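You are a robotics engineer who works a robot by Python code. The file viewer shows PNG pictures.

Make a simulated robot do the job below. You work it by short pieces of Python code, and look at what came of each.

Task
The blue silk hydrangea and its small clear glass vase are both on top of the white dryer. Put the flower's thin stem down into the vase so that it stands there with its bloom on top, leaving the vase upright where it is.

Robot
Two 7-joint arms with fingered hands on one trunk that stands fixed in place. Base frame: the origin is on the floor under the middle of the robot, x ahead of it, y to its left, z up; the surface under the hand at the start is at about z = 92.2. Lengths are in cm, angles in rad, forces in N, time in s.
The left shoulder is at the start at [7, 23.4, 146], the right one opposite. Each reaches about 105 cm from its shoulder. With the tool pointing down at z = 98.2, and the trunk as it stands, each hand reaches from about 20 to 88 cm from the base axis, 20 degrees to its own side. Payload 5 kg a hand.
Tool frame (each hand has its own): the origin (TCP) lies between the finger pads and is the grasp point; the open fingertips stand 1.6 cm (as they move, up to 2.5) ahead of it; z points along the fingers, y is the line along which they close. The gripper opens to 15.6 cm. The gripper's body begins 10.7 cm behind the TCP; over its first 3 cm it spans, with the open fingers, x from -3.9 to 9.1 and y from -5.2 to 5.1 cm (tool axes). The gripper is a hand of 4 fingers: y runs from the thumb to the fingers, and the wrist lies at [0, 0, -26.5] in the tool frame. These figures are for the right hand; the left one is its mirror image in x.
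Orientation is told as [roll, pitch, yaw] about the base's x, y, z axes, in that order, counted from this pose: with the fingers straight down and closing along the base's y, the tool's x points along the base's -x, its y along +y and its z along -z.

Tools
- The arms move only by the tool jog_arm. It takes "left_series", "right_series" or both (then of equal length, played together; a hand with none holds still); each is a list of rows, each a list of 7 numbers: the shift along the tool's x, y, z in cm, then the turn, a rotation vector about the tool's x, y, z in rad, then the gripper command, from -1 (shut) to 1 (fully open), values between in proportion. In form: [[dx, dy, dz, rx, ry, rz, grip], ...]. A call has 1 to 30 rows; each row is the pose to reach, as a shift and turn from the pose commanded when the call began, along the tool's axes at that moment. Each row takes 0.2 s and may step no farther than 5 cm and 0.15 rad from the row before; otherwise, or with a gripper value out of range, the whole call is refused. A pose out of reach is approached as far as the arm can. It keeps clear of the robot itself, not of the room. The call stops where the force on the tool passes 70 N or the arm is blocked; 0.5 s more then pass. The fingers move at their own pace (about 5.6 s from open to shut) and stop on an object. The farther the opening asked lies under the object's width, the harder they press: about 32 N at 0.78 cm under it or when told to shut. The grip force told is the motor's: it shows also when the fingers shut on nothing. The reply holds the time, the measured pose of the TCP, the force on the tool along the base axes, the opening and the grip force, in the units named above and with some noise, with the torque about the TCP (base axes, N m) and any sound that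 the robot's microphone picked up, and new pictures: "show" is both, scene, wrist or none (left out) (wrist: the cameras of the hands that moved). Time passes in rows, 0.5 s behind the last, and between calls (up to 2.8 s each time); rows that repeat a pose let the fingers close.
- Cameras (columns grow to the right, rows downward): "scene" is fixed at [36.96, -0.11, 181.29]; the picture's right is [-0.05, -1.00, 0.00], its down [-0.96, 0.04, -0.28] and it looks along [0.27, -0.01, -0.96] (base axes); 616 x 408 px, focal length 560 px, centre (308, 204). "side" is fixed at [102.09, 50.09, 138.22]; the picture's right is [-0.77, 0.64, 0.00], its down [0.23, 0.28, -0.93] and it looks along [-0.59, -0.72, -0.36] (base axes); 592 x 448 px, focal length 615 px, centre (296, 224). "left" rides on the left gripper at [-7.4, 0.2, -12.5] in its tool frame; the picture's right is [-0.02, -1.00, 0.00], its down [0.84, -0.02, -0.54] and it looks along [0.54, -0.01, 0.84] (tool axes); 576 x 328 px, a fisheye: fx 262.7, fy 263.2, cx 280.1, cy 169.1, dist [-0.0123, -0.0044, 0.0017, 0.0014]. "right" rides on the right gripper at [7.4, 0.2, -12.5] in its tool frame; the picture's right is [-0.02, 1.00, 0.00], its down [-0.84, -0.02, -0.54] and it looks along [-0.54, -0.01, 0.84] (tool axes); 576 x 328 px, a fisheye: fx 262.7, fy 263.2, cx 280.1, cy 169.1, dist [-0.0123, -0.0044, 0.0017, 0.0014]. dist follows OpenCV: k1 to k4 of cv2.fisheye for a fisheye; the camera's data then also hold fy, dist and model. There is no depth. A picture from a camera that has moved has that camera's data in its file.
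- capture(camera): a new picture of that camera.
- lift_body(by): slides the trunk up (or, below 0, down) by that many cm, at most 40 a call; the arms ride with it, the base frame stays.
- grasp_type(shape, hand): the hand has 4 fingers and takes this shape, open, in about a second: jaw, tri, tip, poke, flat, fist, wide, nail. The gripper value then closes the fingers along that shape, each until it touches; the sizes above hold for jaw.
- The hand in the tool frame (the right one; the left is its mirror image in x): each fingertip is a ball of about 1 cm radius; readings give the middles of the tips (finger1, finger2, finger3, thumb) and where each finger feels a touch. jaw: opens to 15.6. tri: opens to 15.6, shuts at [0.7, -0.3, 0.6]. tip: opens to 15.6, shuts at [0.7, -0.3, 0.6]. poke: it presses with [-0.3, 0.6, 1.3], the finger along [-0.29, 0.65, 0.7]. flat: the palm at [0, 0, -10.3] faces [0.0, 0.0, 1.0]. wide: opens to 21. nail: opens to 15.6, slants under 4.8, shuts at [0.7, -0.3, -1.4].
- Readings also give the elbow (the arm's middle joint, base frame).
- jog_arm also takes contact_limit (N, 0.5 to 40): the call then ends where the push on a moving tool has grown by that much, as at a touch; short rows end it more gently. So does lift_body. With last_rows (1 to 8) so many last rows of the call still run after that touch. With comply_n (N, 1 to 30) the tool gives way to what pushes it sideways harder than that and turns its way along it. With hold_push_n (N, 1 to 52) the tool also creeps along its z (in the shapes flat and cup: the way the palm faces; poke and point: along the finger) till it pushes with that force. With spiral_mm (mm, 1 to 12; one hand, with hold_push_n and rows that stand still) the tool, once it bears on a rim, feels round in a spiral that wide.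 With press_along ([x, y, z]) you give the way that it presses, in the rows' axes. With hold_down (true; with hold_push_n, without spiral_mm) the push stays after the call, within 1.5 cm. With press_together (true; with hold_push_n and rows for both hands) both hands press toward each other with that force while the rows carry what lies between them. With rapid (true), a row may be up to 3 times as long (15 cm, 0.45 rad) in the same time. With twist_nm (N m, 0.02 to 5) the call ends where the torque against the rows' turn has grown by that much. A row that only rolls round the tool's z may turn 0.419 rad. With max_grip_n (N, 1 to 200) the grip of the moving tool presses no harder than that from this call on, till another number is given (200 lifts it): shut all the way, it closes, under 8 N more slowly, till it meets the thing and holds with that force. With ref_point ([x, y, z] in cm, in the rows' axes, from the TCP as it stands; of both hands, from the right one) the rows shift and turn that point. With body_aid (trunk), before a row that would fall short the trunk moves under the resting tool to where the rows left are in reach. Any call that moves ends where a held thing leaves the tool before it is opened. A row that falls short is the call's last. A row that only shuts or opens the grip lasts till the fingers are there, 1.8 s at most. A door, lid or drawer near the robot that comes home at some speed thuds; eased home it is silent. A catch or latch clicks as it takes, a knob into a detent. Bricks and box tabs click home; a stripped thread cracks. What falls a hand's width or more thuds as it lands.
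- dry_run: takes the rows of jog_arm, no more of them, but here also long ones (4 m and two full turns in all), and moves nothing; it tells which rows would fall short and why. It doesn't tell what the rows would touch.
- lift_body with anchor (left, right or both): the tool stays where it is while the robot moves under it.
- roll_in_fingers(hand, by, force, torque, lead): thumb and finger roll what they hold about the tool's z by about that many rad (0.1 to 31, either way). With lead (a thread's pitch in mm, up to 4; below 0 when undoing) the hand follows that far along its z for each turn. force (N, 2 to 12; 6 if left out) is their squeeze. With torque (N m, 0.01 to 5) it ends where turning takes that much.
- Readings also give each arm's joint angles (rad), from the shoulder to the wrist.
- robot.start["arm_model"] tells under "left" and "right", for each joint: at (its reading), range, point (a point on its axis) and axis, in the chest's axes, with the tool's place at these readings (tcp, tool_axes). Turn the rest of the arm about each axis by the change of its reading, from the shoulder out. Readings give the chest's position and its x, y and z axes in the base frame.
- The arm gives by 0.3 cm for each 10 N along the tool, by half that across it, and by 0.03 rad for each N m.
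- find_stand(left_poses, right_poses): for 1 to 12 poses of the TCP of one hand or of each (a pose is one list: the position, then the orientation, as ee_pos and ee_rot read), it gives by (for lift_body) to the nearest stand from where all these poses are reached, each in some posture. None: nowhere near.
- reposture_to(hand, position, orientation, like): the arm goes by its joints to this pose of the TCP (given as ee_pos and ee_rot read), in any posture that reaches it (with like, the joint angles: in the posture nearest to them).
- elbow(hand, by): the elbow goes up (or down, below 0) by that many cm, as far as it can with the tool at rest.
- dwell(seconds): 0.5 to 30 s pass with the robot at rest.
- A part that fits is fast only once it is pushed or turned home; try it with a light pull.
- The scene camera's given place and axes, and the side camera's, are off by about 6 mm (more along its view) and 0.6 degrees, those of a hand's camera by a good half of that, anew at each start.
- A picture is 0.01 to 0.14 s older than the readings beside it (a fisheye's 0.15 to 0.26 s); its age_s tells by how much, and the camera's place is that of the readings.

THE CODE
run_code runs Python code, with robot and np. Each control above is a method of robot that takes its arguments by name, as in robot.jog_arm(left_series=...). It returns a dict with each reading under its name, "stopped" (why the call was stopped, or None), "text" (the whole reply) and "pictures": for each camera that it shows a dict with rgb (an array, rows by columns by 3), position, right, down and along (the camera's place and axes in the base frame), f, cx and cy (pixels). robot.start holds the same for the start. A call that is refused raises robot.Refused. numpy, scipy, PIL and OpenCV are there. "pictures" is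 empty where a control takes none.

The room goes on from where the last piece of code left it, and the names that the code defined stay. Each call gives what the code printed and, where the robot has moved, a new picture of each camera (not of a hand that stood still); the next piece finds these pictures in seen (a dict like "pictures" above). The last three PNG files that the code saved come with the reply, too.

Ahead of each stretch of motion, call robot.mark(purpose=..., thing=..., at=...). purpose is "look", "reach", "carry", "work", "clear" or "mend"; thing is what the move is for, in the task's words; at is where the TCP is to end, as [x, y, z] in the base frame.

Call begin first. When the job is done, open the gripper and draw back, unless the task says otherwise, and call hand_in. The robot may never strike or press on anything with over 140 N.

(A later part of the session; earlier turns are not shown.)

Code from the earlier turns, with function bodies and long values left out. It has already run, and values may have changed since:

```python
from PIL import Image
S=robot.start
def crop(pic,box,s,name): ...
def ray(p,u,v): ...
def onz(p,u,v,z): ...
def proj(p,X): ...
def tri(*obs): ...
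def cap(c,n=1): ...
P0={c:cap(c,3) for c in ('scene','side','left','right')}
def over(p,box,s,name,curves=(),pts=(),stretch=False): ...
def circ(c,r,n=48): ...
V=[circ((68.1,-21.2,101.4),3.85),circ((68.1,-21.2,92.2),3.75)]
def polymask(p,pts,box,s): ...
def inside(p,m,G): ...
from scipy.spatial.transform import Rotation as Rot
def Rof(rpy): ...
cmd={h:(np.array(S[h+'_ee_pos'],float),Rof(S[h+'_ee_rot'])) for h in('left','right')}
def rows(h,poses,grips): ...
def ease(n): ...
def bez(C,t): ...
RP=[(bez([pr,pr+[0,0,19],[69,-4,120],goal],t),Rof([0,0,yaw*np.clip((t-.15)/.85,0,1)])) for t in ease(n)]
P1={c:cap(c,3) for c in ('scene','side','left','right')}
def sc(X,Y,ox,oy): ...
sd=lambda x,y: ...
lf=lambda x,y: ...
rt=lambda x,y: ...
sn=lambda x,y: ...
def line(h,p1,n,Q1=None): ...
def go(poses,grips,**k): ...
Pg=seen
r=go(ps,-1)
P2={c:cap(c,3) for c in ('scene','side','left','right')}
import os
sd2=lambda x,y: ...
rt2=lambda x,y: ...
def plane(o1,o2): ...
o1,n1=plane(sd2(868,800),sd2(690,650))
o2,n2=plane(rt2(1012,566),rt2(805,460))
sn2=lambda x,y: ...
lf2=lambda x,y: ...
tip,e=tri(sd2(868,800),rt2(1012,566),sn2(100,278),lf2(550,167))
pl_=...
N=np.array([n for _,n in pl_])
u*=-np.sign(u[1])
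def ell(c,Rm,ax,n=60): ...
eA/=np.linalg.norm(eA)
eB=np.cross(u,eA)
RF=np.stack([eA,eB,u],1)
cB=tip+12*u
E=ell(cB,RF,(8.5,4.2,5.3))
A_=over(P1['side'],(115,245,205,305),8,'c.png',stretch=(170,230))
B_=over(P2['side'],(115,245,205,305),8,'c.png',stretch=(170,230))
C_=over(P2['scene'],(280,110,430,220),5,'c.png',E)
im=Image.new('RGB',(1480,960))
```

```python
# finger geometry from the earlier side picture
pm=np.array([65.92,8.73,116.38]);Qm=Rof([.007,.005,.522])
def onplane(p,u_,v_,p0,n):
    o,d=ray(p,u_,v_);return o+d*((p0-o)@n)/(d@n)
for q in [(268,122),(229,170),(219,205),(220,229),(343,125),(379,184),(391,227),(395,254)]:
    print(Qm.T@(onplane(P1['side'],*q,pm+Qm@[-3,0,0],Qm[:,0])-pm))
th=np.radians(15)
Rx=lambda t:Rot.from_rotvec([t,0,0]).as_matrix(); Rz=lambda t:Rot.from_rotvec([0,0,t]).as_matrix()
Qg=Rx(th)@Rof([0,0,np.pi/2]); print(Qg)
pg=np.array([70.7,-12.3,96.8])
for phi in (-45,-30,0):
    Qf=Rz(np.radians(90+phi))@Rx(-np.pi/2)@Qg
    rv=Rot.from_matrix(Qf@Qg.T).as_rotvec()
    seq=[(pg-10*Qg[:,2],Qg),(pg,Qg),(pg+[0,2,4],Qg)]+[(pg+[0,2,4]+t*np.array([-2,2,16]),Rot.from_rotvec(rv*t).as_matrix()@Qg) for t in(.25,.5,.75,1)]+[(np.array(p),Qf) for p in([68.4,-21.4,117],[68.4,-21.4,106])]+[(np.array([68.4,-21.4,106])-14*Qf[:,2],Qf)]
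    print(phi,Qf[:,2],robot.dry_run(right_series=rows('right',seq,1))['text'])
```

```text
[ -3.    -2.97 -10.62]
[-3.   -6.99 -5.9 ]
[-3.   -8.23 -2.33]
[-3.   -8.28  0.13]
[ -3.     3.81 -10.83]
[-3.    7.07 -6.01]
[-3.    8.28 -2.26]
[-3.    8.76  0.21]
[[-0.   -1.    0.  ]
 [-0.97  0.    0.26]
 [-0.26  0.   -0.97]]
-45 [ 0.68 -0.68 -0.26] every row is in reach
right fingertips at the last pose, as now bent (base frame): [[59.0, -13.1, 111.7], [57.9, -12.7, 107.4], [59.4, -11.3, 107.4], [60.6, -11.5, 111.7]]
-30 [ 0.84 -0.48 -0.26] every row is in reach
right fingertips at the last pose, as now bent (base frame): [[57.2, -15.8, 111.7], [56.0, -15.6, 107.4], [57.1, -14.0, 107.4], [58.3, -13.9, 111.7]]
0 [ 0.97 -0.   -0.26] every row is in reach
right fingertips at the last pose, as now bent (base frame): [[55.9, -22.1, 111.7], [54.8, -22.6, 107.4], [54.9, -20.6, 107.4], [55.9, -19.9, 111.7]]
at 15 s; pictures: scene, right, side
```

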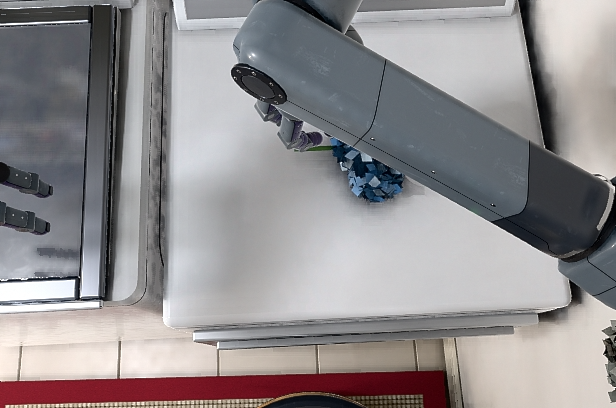

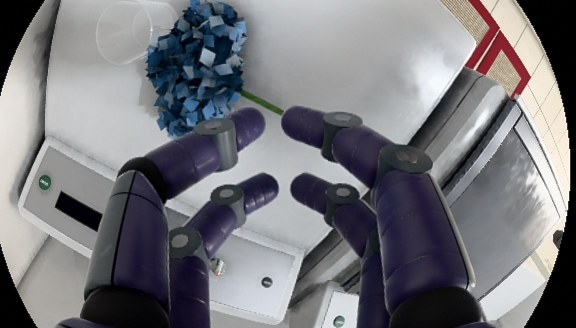

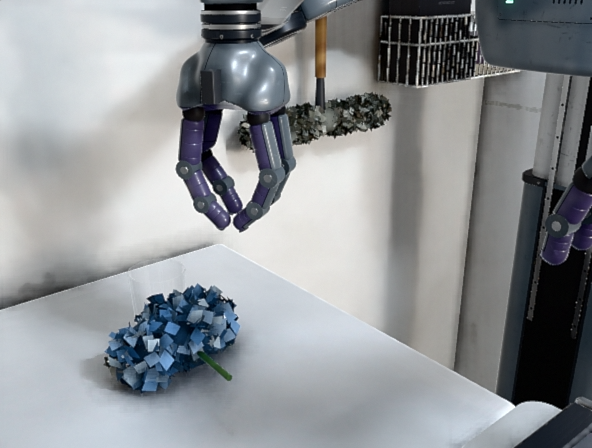

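```python
robot.mark(purpose='mend',thing='blue silk hydrangea',at=[70.7,-12.3,96.8])
r=robot.grasp_type(shape='wide',hand='right')
print(r['right_fingertips'],r['right_finger_gap'])
r=go(line('right',pg-7*Qg[:,2],14,Qg),1)
```

```text
[[2.21, 11.3, -0.92], [-2.2, 10.83, -0.63], [-2.14, -11.14, -0.68], [2.21, -10.29, -0.5]] 16.27
t: 19.4
right_ee_pos: [68.79, -6.52, 109.56]
right_ee_rot: [0.029, -0.144, 1.117]
right_ft_force: [-0.1, -0.2, 0.1]
right_wrist_torque: [-0.06, 0.0, -0.01]
right_finger_gap: 20.88
right_gripper_force: 0.1
right_shape: wide
right_fingertips: [[2.13, 11.47, -0.93], [-2.17, 11.62, -1.11], [-2.15, -11.52, -1.1], [2.26, -11.45, -1.37]]
right_joint angles: [1.066, 0.576, -1.169, 1.628, 1.216, -1.548, -1.747]
right_elbow: [34.7, -39.91, 131.68]
right joints allow a turn about the tool's z of: [5.236, -1.222]
the right forearm leant on something, up to 63 N
hardest press of base, trunk or arm so far: 61 N
stops so far: 1
stopped in row 9 (right hand): the arm was blocked; the commanded pose is now the measured one
at 19 s; hardest press of base, trunk or arm so far: 61 N; pictures: scene, right, left, side
```

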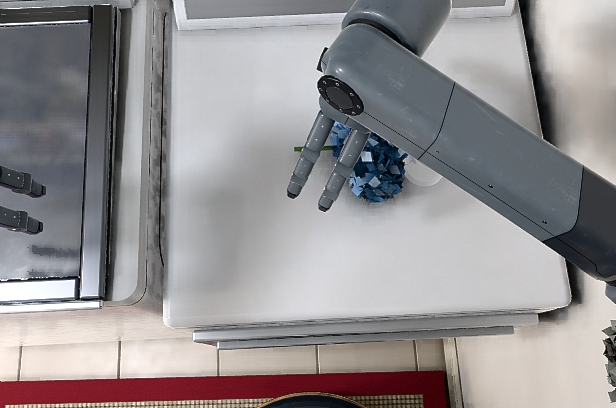

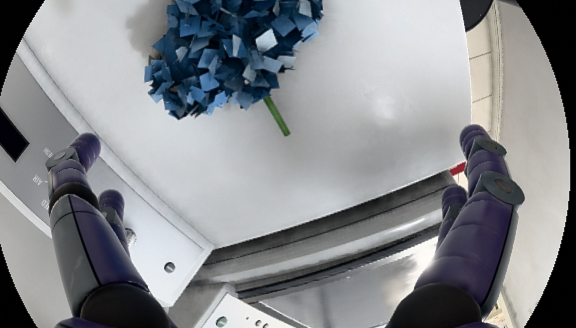

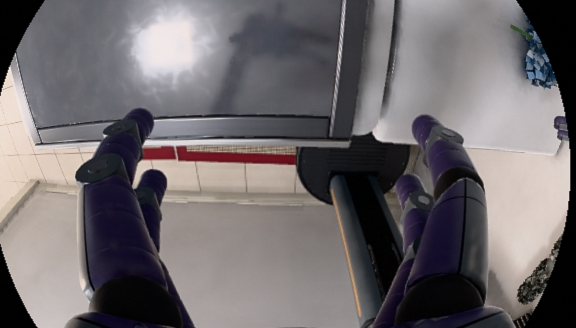

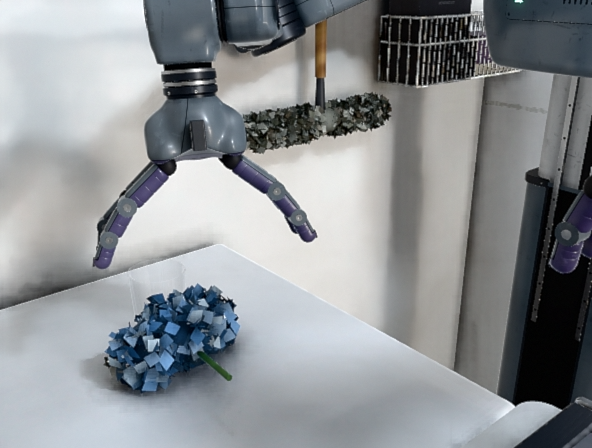

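```python
print(r['text'])
P3=seen
# duster and wall
print('duster left end',tri((P0['side'],243,135),(P0['left'],552,232)))
print('duster handle',tri((P0['side'],320,80),(P0['left'],520,297)))
for q in [(445,340),(452,405),(456,340),(464,405)]: print('floor line',onz(P0['scene'],*q,0),onz(P0['scene'],*q,8))
for q in [(570,305),(522,20),(545,160),(165,325),(172,30)]: print('dryer edge',onz(P1['scene'],*q,92.2))
for q in [(493,165),(492,130)]: print('right cam floor',onz(P3['right'],*q,0))
A_=over(P0['side'],(200,0,560,200),3,'c.png');B_=over(P3['side'],(200,0,560,200),3,'c.png')
im=Image.new('RGB',(1080,1200));im.paste(A_,(0,0));im.paste(B_,(0,600));im.save('c.png')
```

```text
t: 19.4
left_ee_pos: [56.24, 38.87, 118.77]
left_ee_rot: [-0.007, 0.001, -0.001]
left_ft_force: [0.0, -0.7, 0.5]
left_wrist_torque: [0.06, 0.02, 0.03]
left_finger_gap: 15.58
left_gripper_force: 0.1
left_shape: jaw
left_fingertips: [[-2.23, 8.8, 0.61], [2.17, 8.81, 0.66], [2.25, -8.72, 0.62], [-2.22, -8.82, 0.63]]
left_joint angles: [1.222, 1.323, -1.178, 1.728, -1.651, 1.639, -1.183]
left_elbow: [18.37, 56.62, 143.28]
right_ee_pos: [68.79, -6.52, 109.56]
right_ee_rot: [0.029, -0.144, 1.117]
right_ft_force: [-0.1, -0.2, 0.1]
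right_wrist_torque: [-0.06, 0.0, -0.01]
right_finger_gap: 20.88
right_gripper_force: 0.1
right_shape: wide
right_fingertips: [[2.13, 11.47, -0.93], [-2.17, 11.62, -1.11], [-2.15, -11.52, -1.1], [2.26, -11.45, -1.37]]
right_joint angles: [1.066, 0.576, -1.169, 1.628, 1.216, -1.548, -1.747]
right_elbow: [34.7, -39.91, 131.68]
right joints allow a turn about the tool's z of: [5.236, -1.222]
the right forearm leant on something, up to 63 N
trunk travel left (down, up): [-84.6, 9.4]
chest position: [0.05, 1.75, 145.88]
chest axes: [[1.0, -0.0014, -0.0011], [0.0014, 0.9999, -0.0124], [0.0011, 0.0124, 0.9999]]
hardest press of base, trunk or arm so far: 61 N
stops so far: 1
stopped in row 9 (right hand): the arm was blocked; the commanded pose is now the measured one
duster left end (array([ 39.97, -39.6 , 112.45]), [0.42, 0.42])
duster handle (array([ 39.61, -18.37, 123.58]), [1.57, 1.57])
floor line [ 42.29 -43.51   0.  ] [ 42.06 -41.6    8.  ]
floor line [ 22.98 -43.45   0.  ] [ 23.6  -41.53   8.  ]
floor line [ 42.13 -46.97   0.  ] [ 41.9 -44.9   8. ]
floor line [ 22.81 -47.1    0.  ] [ 23.43 -45.03   8.  ]
dryer edge [ 43.99 -41.68  92.2 ]
dryer edge [ 95.47 -41.94  92.2 ]
dryer edge [ 68.27 -41.71  92.2 ]
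dryer edge [43.88 21.85 92.2 ]
dryer edge [96.37 21.81 92.2 ]
right cam floor [-46.79 161.45   0.  ]
right cam floor [-41.07 120.99   0.  ]
at 19 s; hardest press of base, trunk or arm so far: 61 N; pictures: c.png
```

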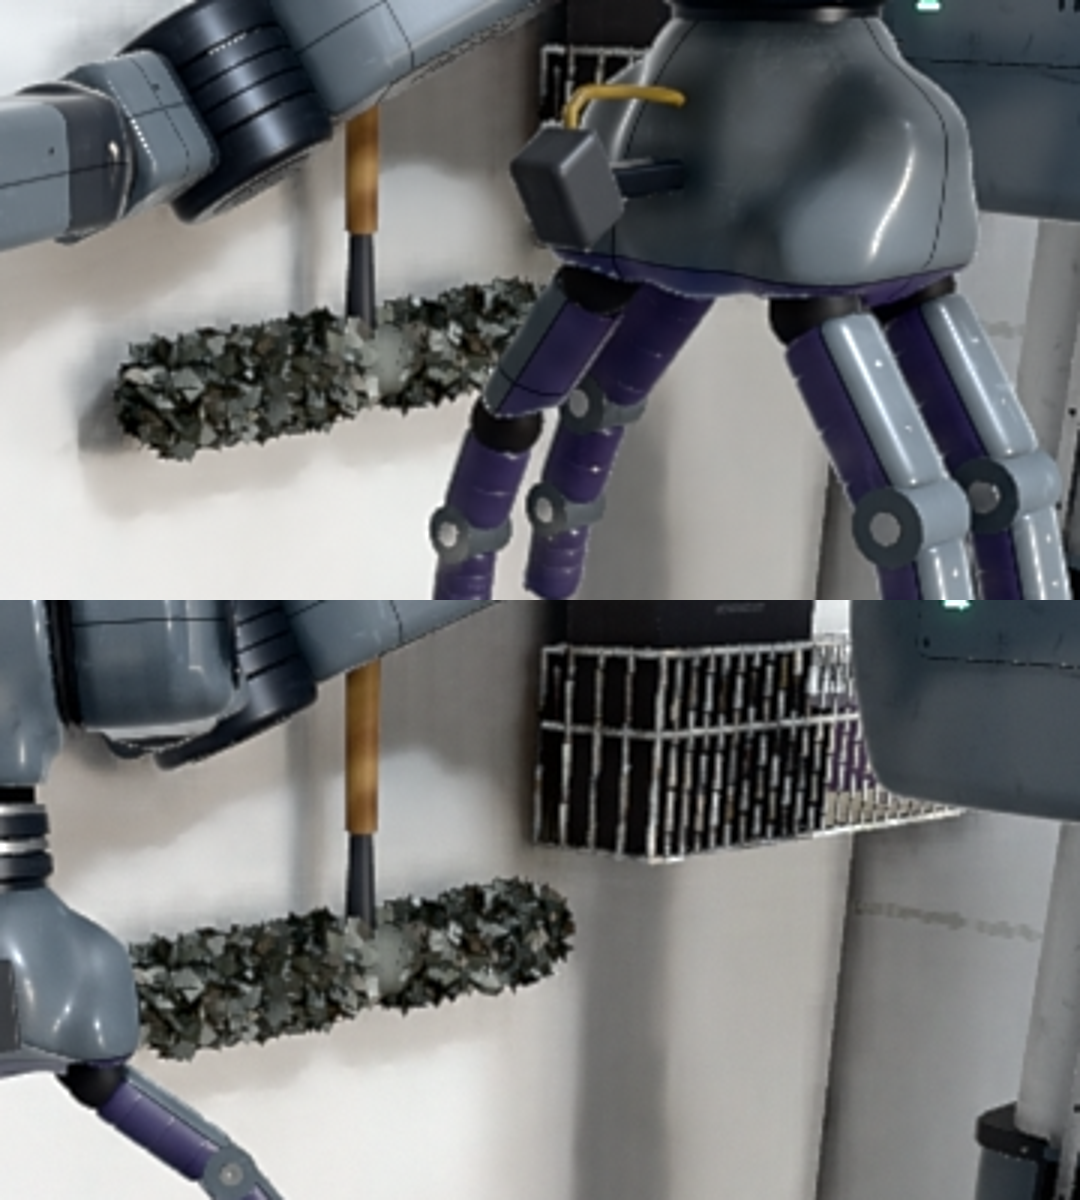

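```python
M=S['arm_model']['right']; q0=np.array(M['at']); CH=np.array([0.03,0.02,145.93])
def fk(q):
    R=np.eye(3);t=np.zeros(3);pts=[];axs=[]
    for i in range(7):
        p=np.array(M['point'][i]);ax=np.array(M['axis'][i])
        pts.append(R@p+t+CH);axs.append(R@ax)
        Ri=Rot.from_rotvec(ax*(q[i]-q0[i])).as_matrix()
        t=t+R@(p-Ri@p);R=R@Ri
    return R@np.array(M['tcp'])+t+CH,R@np.array(M['tool_axes']).T,np.array(pts),np.array(axs)
def jac(q):
    p,Q,pts,axs=fk(q); return np.vstack([np.cross(axs,p-pts).T/100,axs.T]),p,Q
def ik(q,pt,Qt,it=4):
    q=np.array(q,float)
    for _ in range(it):
        J,p,Q=jac(q);e=np.r_[(pt-p)/100,Rot.from_matrix(Qt@Q.T).as_rotvec()]
        q+=J.T@np.linalg.solve(J@J.T+1e-6*np.eye(6),e)
    return q
def swivel(q):
    _,_,pts,_=fk(q);s,e,w=pts[1],pts[3],pts[5];n=(w-s)/np.linalg.norm(w-s)
    d=np.array([0,0,-1.]);d-=n*(d@n);d/=np.linalg.norm(d);o=np.cross(d,n);v=e-s
    return np.degrees(np.arctan2(v@o,v@d))
def interp(a,b,n):
    rv=Rot.from_matrix(b[1]@a[1].T).as_rotvec()
    return [(np.array(a[0])+(np.array(b[0])-a[0])*t,Rot.from_rotvec(rv*t).as_matrix()@a[1]) for t in np.arange(1,n+1)/n]
obs=[[1.011,0.463,-1.025,1.138,1.011,-1.587,-1.04],[1.216,0.147,-1.215,1.415,1.173,-1.796,-0.932],[1.091,0.129,-1.34,1.314,1.07,-1.593,-0.97],[1.169,0.401,-1.18,1.588,1.196,-1.782,-1.023],[1.066,0.576,-1.169,1.628,1.216,-1.548,-1.747]]
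for i,o in enumerate(obs):
    s=''
    if i:
        q=np.array(obs[i-1])
        for p,Q in (RP if i==1 else interp(fk(obs[i-1])[:2],fk(o)[:2],20)): q=ik(q,p,Q)
        s=(round(swivel(q),1),q)
    print(round(swivel(o),1),fk(o)[0],fk(o)[2][3],s)
def null_to(q,sw):
    p,Q=fk(q)[:2];q=np.array(q,float)
    for _ in range(400):
        if abs(swivel(q)-sw)<.4:break
        n=np.linalg.svd(jac(q)[0])[2][-1]*.008
        q=min((q+n,q-n),key=lambda x:abs(swivel(x)-sw));q=ik(q,p,Q,1)
    return q
qn=ik(obs[-1],*cmd['right'])
for sw in (40,30,20,10,0):
    q=null_to(qn,sw);print(sw,q,fk(q)[2][3])
```

```text
56.5 [ 76.92 -23.34 102.51] [ 35.61 -36.52 130.03] 
61.0 [ 65.89   8.68 116.43] [ 40.42 -25.44 134.79] (np.float64(54.2), array([ 1.15,  0.11, -1.13,  1.41,  1.07, -1.85, -0.96]))
61.8 [ 65.7    9.28 103.33] [ 38.63 -24.69 130.34] (np.float64(61.4), array([ 1.09,  0.13, -1.33,  1.31,  1.06, -1.6 , -0.97]))
63.5 [ 66.95  -2.36 115.48] [ 38.36 -34.26 133.98] (np.float64(63.6), array([ 1.17,  0.4 , -1.18,  1.59,  1.2 , -1.78, -1.02]))
65.8 [ 68.61  -7.63 109.38] [ 34.86 -39.95 132.02] (np.float64(66.9), array([ 1.08,  0.58, -1.19,  1.63,  1.23, -1.54, -1.74]))
40 [ 0.8   0.35 -0.8   1.58  0.88 -1.79 -1.87] [ 32.92 -33.13 124.08]
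30 [ 0.73  0.25 -0.67  1.56  0.74 -1.86 -1.94] [ 31.9  -30.   121.84]
20 [ 0.67  0.14 -0.56  1.54  0.59 -1.92 -2.03] [ 30.9  -26.42 120.15]
10 [ 0.62  0.02 -0.45  1.51  0.42 -1.96 -2.13] [ 29.97 -22.66 119.16]
0 [ 0.6  -0.1  -0.34  1.48  0.25 -1.99 -2.24] [ 29.12 -18.64 118.84]
at 19 s; hardest press of base, trunk or arm so far: 61 N; pictures: none, as the robot has not moved
```

```python
def sim(q,way,show=True):
    cur=fk(q)[:2]
    for w in way:
        for p,Q in interp(cur,w,10): q=ik(q,p,Q,2)
        cur=w;_,_,pts,axs=fk(q)
        if show: print('  ',np.array(w[0]),'elbow',pts[3],'ax',axs[3],'sw',round(swivel(q)),'q',q,'ax6',axs[5])
    return q
for sw in (30,20):
  for phi in (-45,-20):
    Qf=Rz(np.radians(90+phi))@Rx(-np.pi/2)@Qg
    print(sw,phi)
    way=[(pg-7*Qg[:,2],Qg),(pg,Qg),(pg+[0,2,4],Qg)]+interp((pg+[0,2,4],Qg),(np.array([69,-8,116]),Qf),2)+[([68.4,-21.4,117],Qf),([68.4,-21.4,106],Qf),(np.array([68.4,-21.4,106])-12*Qf[:,2],Qf)]
    sim(null_to(qn,sw),way)
```

```text
30 -45
   [ 70.7  -14.11 103.56] elbow [ 30.34 -35.13 122.23] ax [ 0.26 -0.74  0.62] sw 37 q [ 0.7   0.4  -0.64  1.45  0.92 -1.69 -2.56] ax6 [ 0.55 -0.81 -0.22]
   [ 70.7 -12.3  96.8] elbow [ 29.83 -33.42 120.98] ax [ 0.34 -0.72  0.6 ] sw 36 q [ 0.67  0.35 -0.69  1.34  0.88 -1.56 -2.59] ax6 [ 0.52 -0.82 -0.22]
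   [ 70.7 -10.3 100.8] elbow [ 30.65 -32.93 121.56] ax [ 0.32 -0.73  0.6 ] sw 35 q [ 0.7   0.34 -0.69  1.4   0.88 -1.63 -2.53] ax6 [ 0.57 -0.79 -0.21]
   [ 69.85  -9.15 108.4 ] elbow [ 34.16 -31.27 124.85] ax [ 0.5  -0.37  0.78] sw 51 q [ 0.87  0.31 -1.17  1.57  0.38 -1.88 -2.52] ax6 [ 0.74 -0.46  0.5 ]
   [ 69.  -8. 116.] elbow [ 37.13 -30.09 128.85] ax [0.51 0.12 0.85] sw 71 q [ 1.07  0.28 -1.7   1.57 -0.05 -2.05 -2.7 ] ax6 [0.47 0.14 0.87]
   [ 68.4 -21.4 117. ] elbow [ 33.15 -41.91 131.21] ax [0.54 0.1  0.84] sw 77 q [ 1.07  0.65 -1.69  1.83 -0.09 -1.95 -2.71] ax6 [0.46 0.13 0.88]
   [ 68.4 -21.4 106. ] elbow [ 32.43 -39.4  127.48] ax [0.65 0.17 0.74] sw 77 q [ 0.96  0.56 -1.77  1.62 -0.14 -1.85 -2.56] ax6 [0.54 0.23 0.81]
   [ 60.2  -13.2  109.11] elbow [ 32.89 -35.85 125.48] ax [0.66 0.18 0.73] sw 69 q [ 0.92  0.45 -1.78  1.77 -0.16 -2.11 -2.58] ax6 [0.53 0.22 0.82]
30 -20
   [ 70.7  -14.11 103.56] elbow [ 30.34 -35.13 122.23] ax [ 0.26 -0.74  0.62] sw 37 q [ 0.7   0.4  -0.64  1.45  0.92 -1.69 -2.56] ax6 [ 0.55 -0.81 -0.22]
   [ 70.7 -12.3  96.8] elbow [ 29.83 -33.42 120.98] ax [ 0.34 -0.72  0.6 ] sw 36 q [ 0.67  0.35 -0.69  1.34  0.88 -1.56 -2.59] ax6 [ 0.52 -0.82 -0.22]
   [ 70.7 -10.3 100.8] elbow [ 30.65 -32.93 121.56] ax [ 0.32 -0.73  0.6 ] sw 35 q [ 0.7   0.34 -0.69  1.4   0.88 -1.63 -2.53] ax6 [ 0.57 -0.79 -0.21]
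   [ 69.85  -9.15 108.4 ] elbow [ 31.62 -35.5  123.77] ax [ 0.52 -0.36  0.77] sw 52 q [ 0.8   0.44 -1.16  1.74  0.31 -1.72 -2.65] ax6 [ 0.72 -0.43  0.55]
   [ 69.  -8. 116.] elbow [ 32.47 -39.82 127.91] ax [0.61 0.07 0.79] sw 70 q [ 0.96  0.58 -1.65  1.86 -0.33 -1.66 -2.88] ax6 [0.32 0.16 0.93]
   [ 68.4 -21.4 117. ] elbow [ 25.7  -50.1  132.53] ax [0.62 0.04 0.78] sw 78 q [ 0.96  0.95 -1.64  2.05 -0.36 -1.48 -2.84] ax6 [0.33 0.2  0.92]
   [ 68.4 -21.4 106. ] elbow [ 26.07 -47.69 128.94] ax [0.73 0.1  0.68] sw 79 q [ 0.86  0.85 -1.72  1.82 -0.48 -1.42 -2.67] ax6 [0.37 0.35 0.86]
   [ 57.51 -17.44 109.11] elbow [ 24.08 -48.49 128.02] ax [0.8  0.13 0.58] sw 70 q [ 0.79  0.88 -1.78  2.09 -0.57 -1.67 -2.72] ax6 [0.36 0.31 0.88]
20 -45
   [ 70.7  -14.11 103.56] elbow [ 29.78 -32.1  120.45] ax [ 0.24 -0.83  0.5 ] sw 27 q [ 0.65  0.3  -0.51  1.44  0.79 -1.76 -2.62] ax6 [ 0.5  -0.84 -0.22]
   [ 70.7 -12.3  96.8] elbow [ 29.1  -30.71 119.43] ax [ 0.31 -0.82  0.49] sw 27 q [ 0.61  0.26 -0.57  1.33  0.75 -1.62 -2.65] ax6 [ 0.47 -0.85 -0.23]
   [ 70.7 -10.3 100.8] elbow [ 29.9  -30.07 119.95] ax [ 0.31 -0.82  0.48] sw 26 q [ 0.64  0.24 -0.56  1.38  0.75 -1.7  -2.6 ] ax6 [ 0.52 -0.83 -0.22]
   [ 69.85  -9.15 108.4 ] elbow [ 32.82 -29.54 122.7 ] ax [ 0.53 -0.46  0.71] sw 43 q [ 0.79  0.26 -1.07  1.55  0.27 -1.9  -2.6 ] ax6 [ 0.69 -0.52  0.51]
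   [ 69.  -8. 116.] elbow [ 35.73 -29.8  126.49] ax [0.56 0.03 0.82] sw 65 q [ 0.98  0.28 -1.6   1.55 -0.17 -2.03 -2.78] ax6 [0.42 0.08 0.9 ]
   [ 68.4 -21.4 117. ] elbow [ 31.75 -41.6  128.63] ax [ 0.57 -0.    0.82] sw 71 q [ 0.96  0.64 -1.57  1.82 -0.19 -1.94 -2.79] ax6 [0.42 0.07 0.91]
   [ 68.4 -21.4 106. ] elbow [ 30.75 -39.29 125.28] ax [0.68 0.07 0.73] sw 71 q [ 0.86  0.56 -1.65  1.6  -0.24 -1.84 -2.63] ax6 [0.5  0.18 0.84]
   [ 60.2  -13.2  109.11] elbow [ 30.99 -35.78 123.24] ax [0.71 0.09 0.7 ] sw 63 q [ 0.82  0.45 -1.67  1.75 -0.28 -2.09 -2.66] ax6 [0.49 0.16 0.86]
20 -20
   [ 70.7  -14.11 103.56] elbow [ 29.78 -32.1  120.45] ax [ 0.24 -0.83  0.5 ] sw 27 q [ 0.65  0.3  -0.51  1.44  0.79 -1.76 -2.62] ax6 [ 0.5  -0.84 -0.22]
   [ 70.7 -12.3  96.8] elbow [ 29.1  -30.71 119.43] ax [ 0.31 -0.82  0.49] sw 27 q [ 0.61  0.26 -0.57  1.33  0.75 -1.62 -2.65] ax6 [ 0.47 -0.85 -0.23]
   [ 70.7 -10.3 100.8] elbow [ 29.9  -30.07 119.95] ax [ 0.31 -0.82  0.48] sw 26 q [ 0.64  0.24 -0.56  1.38  0.75 -1.7  -2.6 ] ax6 [ 0.52 -0.83 -0.22]
   [ 69.85  -9.15 108.4 ] elbow [ 30.17 -33.69 121.42] ax [ 0.54 -0.46  0.71] sw 45 q [ 0.71  0.38 -1.06  1.72  0.21 -1.74 -2.73] ax6 [ 0.67 -0.5   0.55]
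   [ 69.  -8. 116.] elbow [ 30.81 -39.46 125.48] ax [ 0.64 -0.02  0.77] sw 64 q [ 0.86  0.57 -1.55  1.85 -0.4  -1.64 -2.95] ax6 [0.3  0.09 0.95]
   [ 68.4 -21.4 117. ] elbow [ 24.37 -49.83 130.38] ax [ 0.63 -0.04  0.77] sw 74 q [ 0.83  0.94 -1.51  2.05 -0.4  -1.46 -2.9 ] ax6 [0.32 0.14 0.94]
   [ 68.4 -21.4 106. ] elbow [ 24.37 -47.56 127.04] ax [0.74 0.01 0.67] sw 74 q [ 0.75  0.85 -1.59  1.81 -0.53 -1.39 -2.73] ax6 [0.36 0.3  0.88]
   [ 57.51 -17.44 109.11] elbow [ 22.06 -48.44 126.22] ax [0.82 0.05 0.57] sw 66 q [ 0.66  0.88 -1.65  2.08 -0.62 -1.64 -2.77] ax6 [0.35 0.25 0.9 ]
at 19 s; hardest press of base, trunk or arm so far: 61 N; pictures: none, as the robot has not moved
```

```python
RNG=np.array(M['range'])
def simall(q,way):
    cur=fk(q)[:2];out=[]
    for w in way:
        for p,Q in interp(cur,w,8):
            q=ik(q,p,Q,2);out.append(np.r_[q,fk(q)[2][3],swivel(q)])
        cur=w
    return np.array(out)
for roll in (90,-90):
 for thd in (15,25):
  Qg_=Rx(np.radians(thd))@Rof([0,0,np.radians(roll)])
  for dz in (0,9):
   for sw in (30,10):
    D=np.array([0,0,dz]); qs=null_to(simall(qn,[(cmd['right'][0]-D,cmd['right'][1])])[-1,:7],sw)
    for phi in (-90,-70,-55,-40):
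     Qf=Rz(np.radians(90+phi))@Rx(-np.pi/2)@Qg_
     way=[(pg-7*Qg_[:,2],Qg_),(pg,Qg_),(pg+[0,2,4],Qg_),(np.array([69,-14,115.5]),Qf),(np.array([68.4,-21.4,116]),Qf),(np.array([68.4,-21.4,106.5]),Qf)]
     o=simall(qs,[(p-D,Q) for p,Q in way])
     print(roll,thd,dz,sw,phi,'elbow ymin %.1f'%o[:,8].min(),'end',o[-1,7:],'q6min %.2f q7 %.2f %.2f q4min %.2f'%(o[:,5].min(),o[:,6].min(),o[:,6].max(),o[:,3].min()))
```

```text
90 15 0 30 -90 elbow ymin -35.1 end [ 36.73 -21.66 127.    65.18] q6min -2.34 q7 -2.59 -2.01 q4min 0.80
90 15 0 30 -70 elbow ymin -35.1 end [ 35.47 -30.45 126.33  71.67] q6min -2.24 q7 -2.59 -2.01 q4min 1.27
90 15 0 30 -55 elbow ymin -38.2 end [ 33.65 -35.98 126.56  73.88] q6min -2.12 q7 -2.66 -2.01 q4min 1.34
90 15 0 30 -40 elbow ymin -43.4 end [ 30.81 -41.29 127.06  75.13] q6min -1.93 q7 -2.76 -2.01 q4min 1.34
90 15 0 10 -90 elbow ymin -28.8 end [ 34.99 -20.3  124.66  49.24] q6min -2.33 q7 -2.72 -2.20 q4min 0.74
90 15 0 10 -70 elbow ymin -31.8 end [ 32.72 -29.39 122.54  57.85] q6min -2.22 q7 -2.74 -2.20 q4min 1.22
90 15 0 10 -55 elbow ymin -37.1 end [ 30.39 -35.16 122.31  60.89] q6min -2.08 q7 -2.83 -2.20 q4min 1.31
90 15 0 10 -40 elbow ymin -42.3 end [ 27.23 -40.6  122.73  63.06] q6min -1.94 q7 -2.91 -2.20 q4min 1.31
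90 15 9 30 -90 elbow ymin -34.0 end [ 37.54 -24.25 128.27 140.98] q6min -2.18 q7 -2.68 -2.07 q4min 0.28
90 15 9 30 -70 elbow ymin -34.0 end [ 33.28 -25.98 122.53  66.25] q6min -2.11 q7 -2.68 -2.07 q4min 0.98
90 15 9 30 -55 elbow ymin -36.0 end [ 31.73 -32.46 122.47  69.92] q6min -2.00 q7 -2.68 -2.07 q4min 1.14
90 15 9 30 -40 elbow ymin -41.3 end [ 29.36 -38.16 123.01  72.33] q6min -1.83 q7 -2.68 -2.07 q4min 1.14
90 15 9 10 -90 elbow ymin -28.3 end [ 31.44  -7.05 126.38 -72.7 ] q6min -2.05 q7 -2.80 -2.24 q4min -0.44
90 15 9 10 -70 elbow ymin -29.0 end [ 30.6  -24.77 119.74  50.93] q6min -2.08 q7 -2.80 -2.24 q4min 0.93
90 15 9 10 -55 elbow ymin -34.7 end [ 28.23 -31.47 118.95  55.55] q6min -1.95 q7 -2.80 -2.24 q4min 1.10
90 15 9 10 -40 elbow ymin -40.2 end [ 25.36 -37.33 119.24  58.83] q6min -1.77 q7 -2.82 -2.24 q4min 1.10
90 25 0 30 -90 elbow ymin -36.2 end [ 36.85 -25.18 127.2   62.92] q6min -2.32 q7 -2.69 -2.02 q4min 0.97
90 25 0 30 -70 elbow ymin -36.2 end [ 34.9  -32.54 126.38  67.54] q6min -2.21 q7 -2.69 -2.02 q4min 1.33
90 25 0 30 -55 elbow ymin -39.2 end [ 32.69 -37.6  126.39  69.37] q6min -2.08 q7 -2.72 -2.02 q4min 1.33
90 25 0 30 -40 elbow ymin -44.0 end [ 29.49 -42.51 126.65  70.34] q6min -1.90 q7 -2.85 -2.02 q4min 1.33
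90 25 0 10 -90 elbow ymin -29.5 end [ 34.85 -23.41 124.27  47.61] q6min -2.31 q7 -2.81 -2.20 q4min 0.91
90 25 0 10 -70 elbow ymin -32.5 end [ 32.13 -30.93 122.35  53.88] q6min -2.20 q7 -2.81 -2.20 q4min 1.30
90 25 0 10 -55 elbow ymin -37.4 end [ 29.53 -36.16 121.99  56.59] q6min -2.06 q7 -2.88 -2.20 q4min 1.30
90 25 0 10 -40 elbow ymin -42.2 end [ 26.13 -41.15 122.23  58.53] q6min -1.93 q7 -3.00 -2.20 q4min 1.30
90 25 9 30 -90 elbow ymin -35.0 end [ 34.89 -19.23 124.71  53.56] q6min -2.18 q7 -2.81 -2.08 q4min 0.65
90 25 9 30 -70 elbow ymin -35.0 end [ 33.07 -29.03 122.85  63.41] q6min -2.08 q7 -2.81 -2.08 q4min 1.11
90 25 9 30 -55 elbow ymin -37.4 end [ 30.99 -34.68 122.67  66.05] q6min -1.97 q7 -2.81 -2.08 q4min 1.11
90 25 9 30 -40 elbow ymin -42.4 end [ 28.15 -39.86 123.02  67.85] q6min -1.79 q7 -2.81 -2.08 q4min 1.11
90 25 9 10 -90 elbow ymin -29.3 end [ 33.4  -17.54 123.24  35.73] q6min -2.16 q7 -2.91 -2.25 q4min 0.58
90 25 9 10 -70 elbow ymin -30.3 end [ 30.14 -27.35 119.59  48.34] q6min -2.06 q7 -2.91 -2.25 q4min 1.08
90 25 9 10 -55 elbow ymin -35.5 end [ 27.42 -33.13 118.87  51.89] q6min -1.93 q7 -2.91 -2.25 q4min 1.08
90 25 9 10 -40 elbow ymin -40.5 end [ 24.22 -38.39 119.06  54.62] q6min -1.76 q7 -2.92 -2.25 q4min 1.08
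-90 15 0 30 -90 elbow ymin -28.8 end [ 32.67 -17.38 122.47  27.2 ] q6min -2.24 q7 -1.66 0.52 q4min 0.65
-90 15 0 30 -70 elbow ymin -28.8 end [ 28.43 -26.04 118.03  37.26] q6min -2.12 q7 -1.66 0.35 q4min 1.15
-90 15 0 30 -55 elbow ymin -33.1 end [ 25.1  -31.83 116.86  40.9 ] q6min -1.96 q7 -1.66 0.26 q4min 1.25
-90 15 0 30 -40 elbow ymin -38.4 end [ 21.35 -37.33 116.89  43.94] q6min -1.93 q7 -1.66 0.26 q4min 1.25
-90 15 0 10 -90 elbow ymin -21.1 end [ 30.84 -13.93 121.68   6.18] q6min -2.12 q7 -1.86 0.43 q4min 0.58
-90 15 0 10 -70 elbow ymin -21.3 end [ 23.98 -20.39 115.14  14.43] q6min -1.98 q7 -1.86 0.20 q4min 1.09
-90 15 0 10 -55 elbow ymin -25.5 end [ 19.26 -25.28 112.9   17.51] q6min -1.98 q7 -1.86 0.09 q4min 1.18
-90 15 0 10 -40 elbow ymin -30.2 end [ 14.61 -30.14 112.16  20.36] q6min -1.98 q7 -1.86 0.05 q4min 1.18
-90 15 9 30 -90 elbow ymin -28.4 end [ 33.17 -12.24 125.02   8.48] q6min -2.28 q7 -1.72 0.78 q4min -0.47
-90 15 9 30 -70 elbow ymin -28.4 end [ 27.06 -21.77 116.94  30.15] q6min -1.98 q7 -1.72 0.49 q4min 0.86
-90 15 9 30 -55 elbow ymin -30.7 end [ 23.28 -28.24 115.01  35.21] q6min -1.83 q7 -1.72 0.39 q4min 1.04
-90 15 9 30 -40 elbow ymin -36.1 end [ 19.55 -34.05 114.74  39.18] q6min -1.75 q7 -1.72 0.32 q4min 1.04
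-90 15 9 10 -90 elbow ymin -21.3 end [ 33.42  -8.86 127.56 -95.18] q6min -1.92 q7 -1.91 0.80 q4min -0.51
-90 15 9 10 -70 elbow ymin -21.3 end [ 24.09 -17.71 115.58   9.82] q6min -1.84 q7 -1.91 0.40 q4min 0.81
-90 15 9 10 -55 elbow ymin -24.0 end [ 18.69 -22.95 112.64  13.9 ] q6min -1.80 q7 -1.91 0.27 q4min 0.98
-90 15 9 10 -40 elbow ymin -28.6 end [ 13.93 -28.03 111.65  17.59] q6min -1.80 q7 -1.91 0.19 q4min 0.98
-90 25 0 30 -90 elbow ymin -28.6 end [ 32.27 -19.92 121.54  27.49] q6min -2.25 q7 -1.68 0.49 q4min 0.83
-90 25 0 30 -70 elbow ymin -28.6 end [ 28.14 -27.06 117.92  34.82] q6min -2.12 q7 -1.68 0.30 q4min 1.25
-90 25 0 30 -55 elbow ymin -32.8 end [ 24.78 -32.22 116.78  38.06] q6min -1.98 q7 -1.68 0.21 q4min 1.25
-90 25 0 30 -40 elbow ymin -37.6 end [ 20.95 -37.18 116.62  40.68] q6min -1.94 q7 -1.68 0.21 q4min 1.25
-90 25 0 10 -90 elbow ymin -21.0 end [ 29.73 -14.94 120.28   4.49] q6min -2.11 q7 -1.87 0.36 q4min 0.76
-90 25 0 10 -70 elbow ymin -21.0 end [ 23.43 -20.04 114.88  10.5 ] q6min -2.01 q7 -1.87 0.11 q4min 1.18
-90 25 0 10 -55 elbow ymin -24.2 end [ 18.86 -24.17 112.71  13.1 ] q6min -2.01 q7 -1.87 -0.01 q4min 1.18
-90 25 0 10 -40 elbow ymin -28.2 end [ 14.26 -28.22 111.75  15.2 ] q6min -2.01 q7 -1.87 -0.01 q4min 1.18
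-90 25 9 30 -90 elbow ymin -28.3 end [ 31.97 -15.03 122.43  14.95] q6min -2.10 q7 -1.74 0.63 q4min 0.50
-90 25 9 30 -70 elbow ymin -28.3 end [ 26.48 -23.81 116.52  29.05] q6min -1.97 q7 -1.74 0.42 q4min 1.03
-90 25 9 30 -55 elbow ymin -30.9 end [ 22.74 -29.34 114.93  33.06] q6min -1.83 q7 -1.74 0.29 q4min 1.03
-90 25 9 30 -40 elbow ymin -35.8 end [ 18.91 -34.48 114.64  36.35] q6min -1.77 q7 -1.74 0.19 q4min 1.03
-90 25 9 10 -90 elbow ymin -21.2 end [ 31.1  -12.47 122.56  -4.85] q6min -1.98 q7 -1.92 0.58 q4min 0.43
-90 25 9 10 -70 elbow ymin -21.2 end [ 22.91 -18.32 114.84   6.86] q6min -1.83 q7 -1.92 0.29 q4min 0.96
-90 25 9 10 -55 elbow ymin -22.9 end [ 17.8  -22.62 112.35  10.05] q6min -1.83 q7 -1.92 0.13 q4min 0.96
-90 25 9 10 -40 elbow ymin -26.9 end [ 13.08 -26.82 111.35  12.79] q6min -1.83 q7 -1.92 0.00 q4min 0.96
at 19 s; hardest press of base, trunk or arm so far: 61 N; pictures: none, as the robot has not moved
```

```python
robot.mark(purpose='mend',thing='right elbow off the wall',at=[68.8,-7.0,109.5])
r=robot.elbow(hand='right',by=-11.5)
print('\n'.join(l for l in r['text'].split('\n') if not l.startswith('left')))
print(swivel(r['right_joint angles']))
```

```text
t: 20.6
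right_ee_pos: [68.36, -6.34, 109.82]
right_ee_rot: [0.024, -0.14, 1.116]
right_ft_force: [-0.1, 0.2, -0.3]
right_wrist_torque: [0.01, 0.03, 0.01]
right_finger_gap: 20.88
right_gripper_force: 0.1
right_shape: wide
right_fingertips: [[2.13, 11.47, -0.93], [-2.17, 11.62, -1.11], [-2.15, -11.52, -1.1], [2.26, -11.45, -1.37]]
right_joint angles: [1.061, 0.55, -1.157, 1.618, 1.197, -1.571, -1.738]
right_elbow: [35.02, -38.99, 131.6]
right hand out of reach, approached as far as the arm can: row 1
the right forearm leant on something, up to 45 N
trunk travel left (down, up): [-84.5, 9.5]
chest position: [-0.34, 0.71, 145.9]
chest axes: [[1.0, -0.0005, 0.0026], [0.0005, 1.0, -0.0063], [-0.0026, 0.0063, 1.0]]
hardest press of base, trunk or arm so far: 61 N
stops so far: 2
stopped (right hand): the arm was blocked (forearm on something outside); the commanded pose is now the measured one
64.51979773115622
at 21 s; hardest press of base, trunk or arm so far: 61 N; pictures: scene, right, left, side
```

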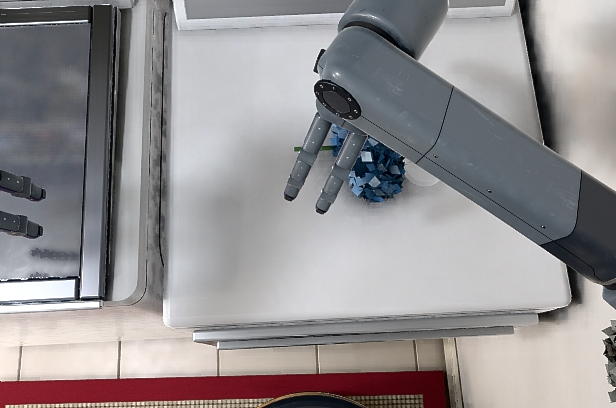

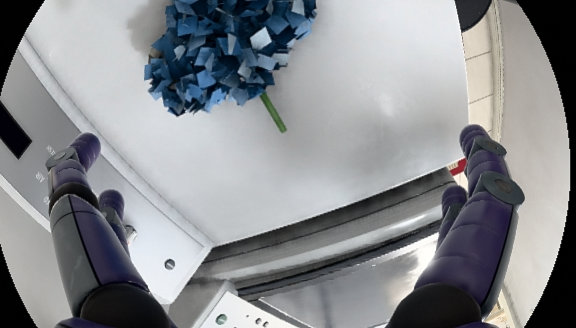

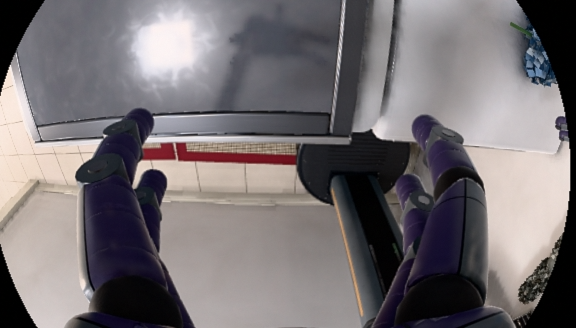

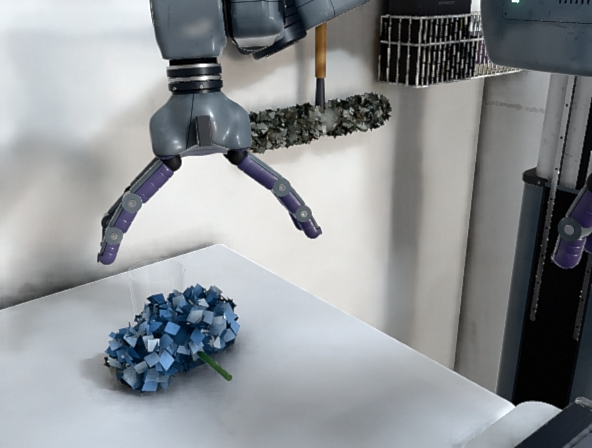

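```python
cmd['right']=(np.array(r['right_ee_pos']),Rof(r['right_ee_rot']))
ps=line('right',[69.5,-4,110],7,Rof([0,0,np.radians(30)]))
sim(np.array(r['right_joint angles']),[ps[1],ps[3],ps[-1]])
robot.mark(purpose='mend',thing='right elbow off the wall',at=[69.5,-4,110])
r=go(ps,1)
print(r['chest position'],swivel(r['right_joint angles']))
```

```text
[ 68.59  -5.88 109.86] elbow [ 35.79 -37.94 131.68] ax [ 0.27 -0.34  0.9 ] sw 64 q [ 1.07  0.51 -1.17  1.6   1.17 -1.6  -1.6 ] ax6 [ 0.83 -0.56 -0.03]
   [ 69.05  -4.92 109.93] elbow [ 36.83 -35.69 131.7 ] ax [ 0.28 -0.35  0.89] sw 63 q [ 1.09  0.44 -1.18  1.54  1.14 -1.66 -1.35] ax6 [ 0.83 -0.56 -0.01]
   [ 69.5  -4.  110. ] elbow [ 37.79 -33.25 131.82] ax [ 0.29 -0.36  0.89] sw 61 q [ 1.1   0.37 -1.18  1.46  1.11 -1.72 -1.12] ax6 [ 0.83 -0.56 -0.  ]
t: 22.5
right_ee_pos: [69.78, -4.58, 109.84]
right_ee_rot: [0.007, 0.002, 0.525]
right_ft_force: [0.3, 0.4, -0.5]
right_wrist_torque: [-0.02, 0.02, -0.02]
right_finger_gap: 20.88
right_gripper_force: 0.1
right_shape: wide
right_fingertips: [[2.13, 11.47, -0.93], [-2.17, 11.62, -1.11], [-2.15, -11.52, -1.1], [2.26, -11.45, -1.37]]
right_joint angles: [1.098, 0.375, -1.169, 1.452, 1.115, -1.712, -1.143]
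right_elbow: [37.81, -33.24, 131.47]
right joints allow a turn about the tool's z of: [4.712, -1.92]
the right forearm leant on something, up to 31 N
hardest press of base, trunk or arm so far: 61 N
stops so far: 2
[-0.01, 0.01, 145.93] 60.90057640859233
at 22 s; hardest press of base, trunk or arm so far: 61 N; pictures: scene, right, left, side
```

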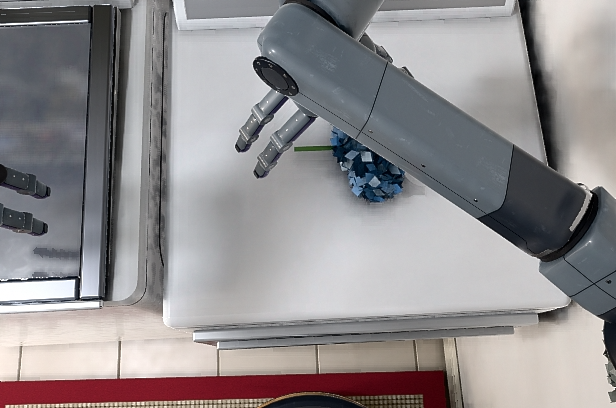

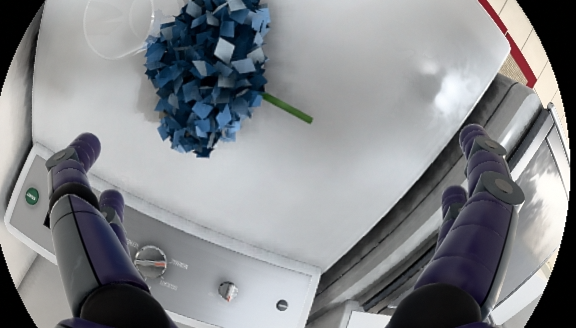

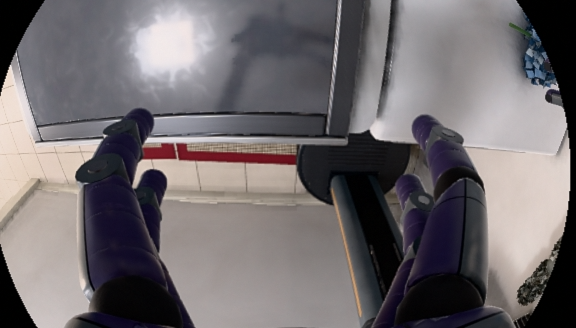

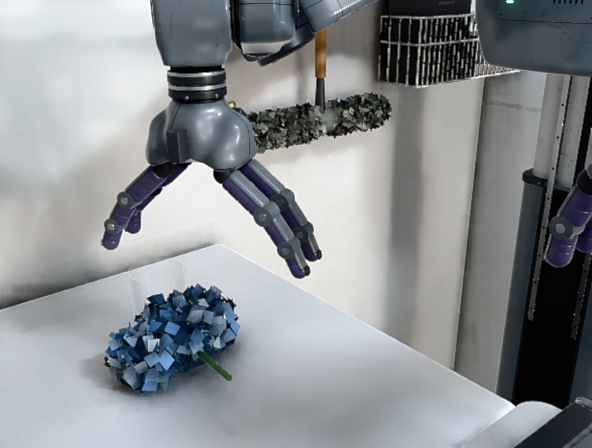

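```python
P4=seen
cmd['right']=(np.array([69.7,-4.55,109.9]),Rof([0,0,np.radians(30)]))
qn=np.array(r['right_joint angles'])
Qg=Rx(np.radians(20))@Rof([0,0,-np.pi/2])
for sw in (32,25,20):
    qs=null_to(qn,sw);print('sw',sw,qs,fk(qs)[2][3])
    for phi in (-45,):
        Qf=Rz(np.radians(90+phi))@Rx(-np.pi/2)@Qg
        sim(qs,[(pg-8*Qg[:,2],Qg),(pg,Qg),(pg+[0,2,4],Qg),(np.array([69,-10,113]),Qf),(np.array([68.4,-21.4,116]),Qf),(np.array([68.4,-21.4,106.5]),Qf),(np.array([68.4,-21.4,106.5])-10*Qf[:,2],Qf)])
```

```text
sw 32 [ 0.84  0.16 -0.78  1.41  0.7  -1.92 -1.32] [ 34.66 -26.73 124.29]
   [ 70.7  -15.04 104.32] elbow [ 28.93 -23.91 118.29] ax [ 0.11 -0.99  0.11] sw 1 q [ 0.58  0.03 -0.15  1.39  0.48 -1.89  0.28] ax6 [ 0.28 -0.9  -0.33]
   [ 70.7 -12.3  96.8] elbow [ 27.78 -22.94 117.42] ax [ 0.17 -0.98  0.11] sw 1 q [ 0.54  0.01 -0.2   1.27  0.46 -1.72  0.26] ax6 [ 0.26 -0.91 -0.33]
   [ 70.7 -10.3 100.8] elbow [ 28.34 -21.92 117.86] ax [ 0.19 -0.98  0.09] sw 0 q [ 0.56 -0.02 -0.21  1.34  0.45 -1.79  0.31] ax6 [ 0.31 -0.89 -0.33]
   [ 69 -10 113] elbow [ 29.42 -28.89 119.25] ax [ 0.7  -0.31  0.65] sw 44 q [ 0.67  0.25 -1.25  1.52 -0.49 -1.89  0.15] ax6 [ 0.34 -0.13  0.93]
   [ 68.4 -21.4 116. ] elbow [ 26.37 -38.55 120.67] ax [ 0.63 -0.35  0.69] sw 50 q [ 0.61  0.53 -1.15  1.78 -0.44 -1.84  0.09] ax6 [ 0.3  -0.18  0.94]
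   [ 68.4 -21.4 106.5] elbow [ 24.8  -37.49 118.95] ax [ 0.71 -0.31  0.63] sw 50 q [ 0.55  0.5  -1.21  1.61 -0.49 -1.73  0.24] ax6 [ 0.4  -0.06  0.91]
   [ 61.76 -14.76 109.92] elbow [ 24.36 -34.91 117.48] ax [ 0.77 -0.27  0.58] sw 43 q [ 0.52  0.42 -1.27  1.75 -0.56 -1.93  0.2 ] ax6 [ 0.37 -0.1   0.92]
sw 25 [ 0.8   0.1  -0.69  1.39  0.59 -1.95 -1.38] [ 33.89 -24.62 123.12]
   [ 70.7  -15.04 104.32] elbow [ 29.08 -20.66 118.54] ax [ 0.08 -1.   -0.03] sw -8 q [ 0.58 -0.07 -0.05  1.37  0.34 -1.91  0.2 ] ax6 [ 0.2  -0.92 -0.34]
   [ 70.7 -12.3  96.8] elbow [ 27.82 -19.96 117.64] ax [ 0.12 -0.99 -0.03] sw -8 q [ 0.54 -0.09 -0.09  1.25  0.32 -1.75  0.19] ax6 [ 0.18 -0.92 -0.34]
   [ 70.7 -10.3 100.8] elbow [ 28.28 -18.79 118.15] ax [ 0.15 -0.99 -0.05] sw -9 q [ 0.56 -0.12 -0.1   1.31  0.31 -1.82  0.23] ax6 [ 0.23 -0.91 -0.33]
   [ 69 -10 113] elbow [ 27.21 -27.17 117.26] ax [ 0.72 -0.42  0.56] sw 36 q [ 0.57  0.19 -1.13  1.5  -0.62 -1.84  0.07] ax6 [ 0.29 -0.19  0.94]
   [ 68.4 -21.4 116. ] elbow [ 24.26 -36.45 118.09] ax [ 0.63 -0.47  0.61] sw 42 q [ 0.5   0.46 -1.02  1.77 -0.57 -1.79 -0.  ] ax6 [ 0.24 -0.24  0.94]
   [ 68.4 -21.4 106.5] elbow [ 22.55 -35.7  116.77] ax [ 0.71 -0.43  0.56] sw 42 q [ 0.44  0.44 -1.07  1.6  -0.6  -1.68  0.16] ax6 [ 0.35 -0.12  0.93]
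   [ 61.76 -14.76 109.92] elbow [ 21.65 -33.15 115.37] ax [ 0.78 -0.39  0.5 ] sw 36 q [ 0.41  0.37 -1.14  1.73 -0.69 -1.87  0.11] ax6 [ 0.32 -0.16  0.93]
sw 20 [ 0.77  0.05 -0.63  1.38  0.51 -1.97 -1.43] [ 33.34 -23.02 122.45]
   [ 70.7  -15.04 104.32] elbow [ 29.24 -18.61 118.95] ax [ 0.06 -0.99 -0.13] sw -14 q [ 0.6  -0.14  0.02  1.35  0.24 -1.92  0.14] ax6 [ 0.14 -0.93 -0.34]
   [ 70.7 -12.3  96.8] elbow [ 27.93 -18.05 118.03] ax [ 0.09 -0.99 -0.12] sw -14 q [ 0.55 -0.15 -0.01  1.23  0.23 -1.75  0.13] ax6 [ 0.13 -0.93 -0.34]
   [ 70.7 -10.3 100.8] elbow [ 28.33 -16.8  118.59] ax [ 0.12 -0.98 -0.14] sw -15 q [ 0.57 -0.18 -0.03  1.29  0.21 -1.83  0.18] ax6 [ 0.18 -0.92 -0.34]
   [ 69 -10 113] elbow [ 25.61 -25.76 116.05] ax [ 0.72 -0.49  0.49] sw 30 q [ 0.51  0.15 -1.05  1.49 -0.71 -1.8   0.02] ax6 [ 0.26 -0.23  0.94]
   [ 68.4 -21.4 116. ] elbow [ 22.72 -34.68 116.45] ax [ 0.63 -0.55  0.55] sw 36 q [ 0.43  0.4  -0.93  1.75 -0.65 -1.75 -0.06] ax6 [ 0.2  -0.29  0.94]
   [ 68.4 -21.4 106.5] elbow [ 20.94 -34.18 115.38] ax [ 0.7  -0.51  0.5 ] sw 36 q [ 0.37  0.39 -0.98  1.58 -0.69 -1.64  0.11] ax6 [ 0.32 -0.16  0.93]
   [ 61.76 -14.76 109.92] elbow [ 19.69 -31.65 114.08] ax [ 0.77 -0.47  0.43] sw 30 q [ 0.33  0.32 -1.06  1.72 -0.77 -1.82  0.06] ax6 [ 0.28 -0.2   0.94]
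at 22 s; hardest press of base, trunk or arm so far: 61 N; pictures: none, as the robot has not moved
```

```python
robot.mark(purpose='mend',thing='blue silk hydrangea',at=[70.7,-12.3,96.8])
r=robot.elbow(hand='right',by=-8)
qn=np.array(r['right_joint angles']);print(r['stopped'],r['right_ee_pos'],r['right_ee_rot'],r['right_elbow'],swivel(qn),qn)
p0=cmd['right'][0];p1=pg-8*Qg[:,2]
ps=[(bez([p0,p0+[.5,-6,0],pg-12*Qg[:,2],p1],t),Rx(np.radians(20)*t)@Rof([0,0,np.radians(30-120*t)])) for t in ease(22)]
q=qn.copy();ys=[];zs=[]
for p,Q in ps:
    q=ik(q,p,Q);ys.append(fk(q)[2][3][1]);zs.append(min((p+Q@np.array(t))[2] for t in r['right_fingertips']))
print(np.array(ys),np.array(zs))
t=robot.dry_run(right_series=rows('right',ps,1))['text'];print(t)
if not r['stopped'] and min(ys)>-30 and t.startswith('every'):
    r=go(ps,1);print(swivel(r['right_joint angles']))
```

```text
None [69.81, -4.5, 109.83] [0.014, 0.0, 0.528] [34.42, -25.99, 123.88] 29.40296828735009 [ 0.82  0.14 -0.74  1.4   0.66 -1.93 -1.35]
[-26.01 -26.1  -26.24 -26.4  -26.55 -26.69 -26.77 -26.79 -26.72 -26.57
 -26.33 -26.01 -25.61 -25.15 -24.66 -24.15 -23.64 -23.18 -22.77 -22.45
 -22.25 -22.17] [110.85 110.9  110.81 110.65 110.42 110.11 109.72 109.27 108.77 108.23
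 107.68 107.15 106.65 106.19 105.8  105.47 105.2  104.98 104.82 104.71
 104.64 104.62]
every row is in reach
right fingertips at the last pose, as now bent (base frame): [[82.2, -13.3, 105.8], [82.3, -17.4, 104.4], [59.1, -17.4, 104.5], [59.2, -13.4, 106.3]]
t: 28.4
right_ee_pos: [70.83, -14.99, 104.1]
right_ee_rot: [-0.002, 0.353, -1.571]
right_ft_force: [-0.1, 0.2, 0.3]
right_wrist_torque: [0.0, 0.01, 0.0]
right_finger_gap: 20.88
right_gripper_force: 0.1
right_shape: wide
right_fingertips: [[2.13, 11.47, -0.93], [-2.17, 11.62, -1.11], [-2.15, -11.52, -1.1], [2.26, -11.45, -1.37]]
right_joint angles: [0.581, -0.028, -0.094, 1.374, 0.403, -1.895, 0.237]
right_elbow: [29.01, -22.1, 118.55]
right joints allow a turn about the tool's z of: [1.396, -3.491]
hardest press of base, trunk or arm so far: 61 N
stops so far: 2
-4.235317027411504
at 28 s; hardest press of base, trunk or arm so far: 61 N; pictures: scene, right, side
```

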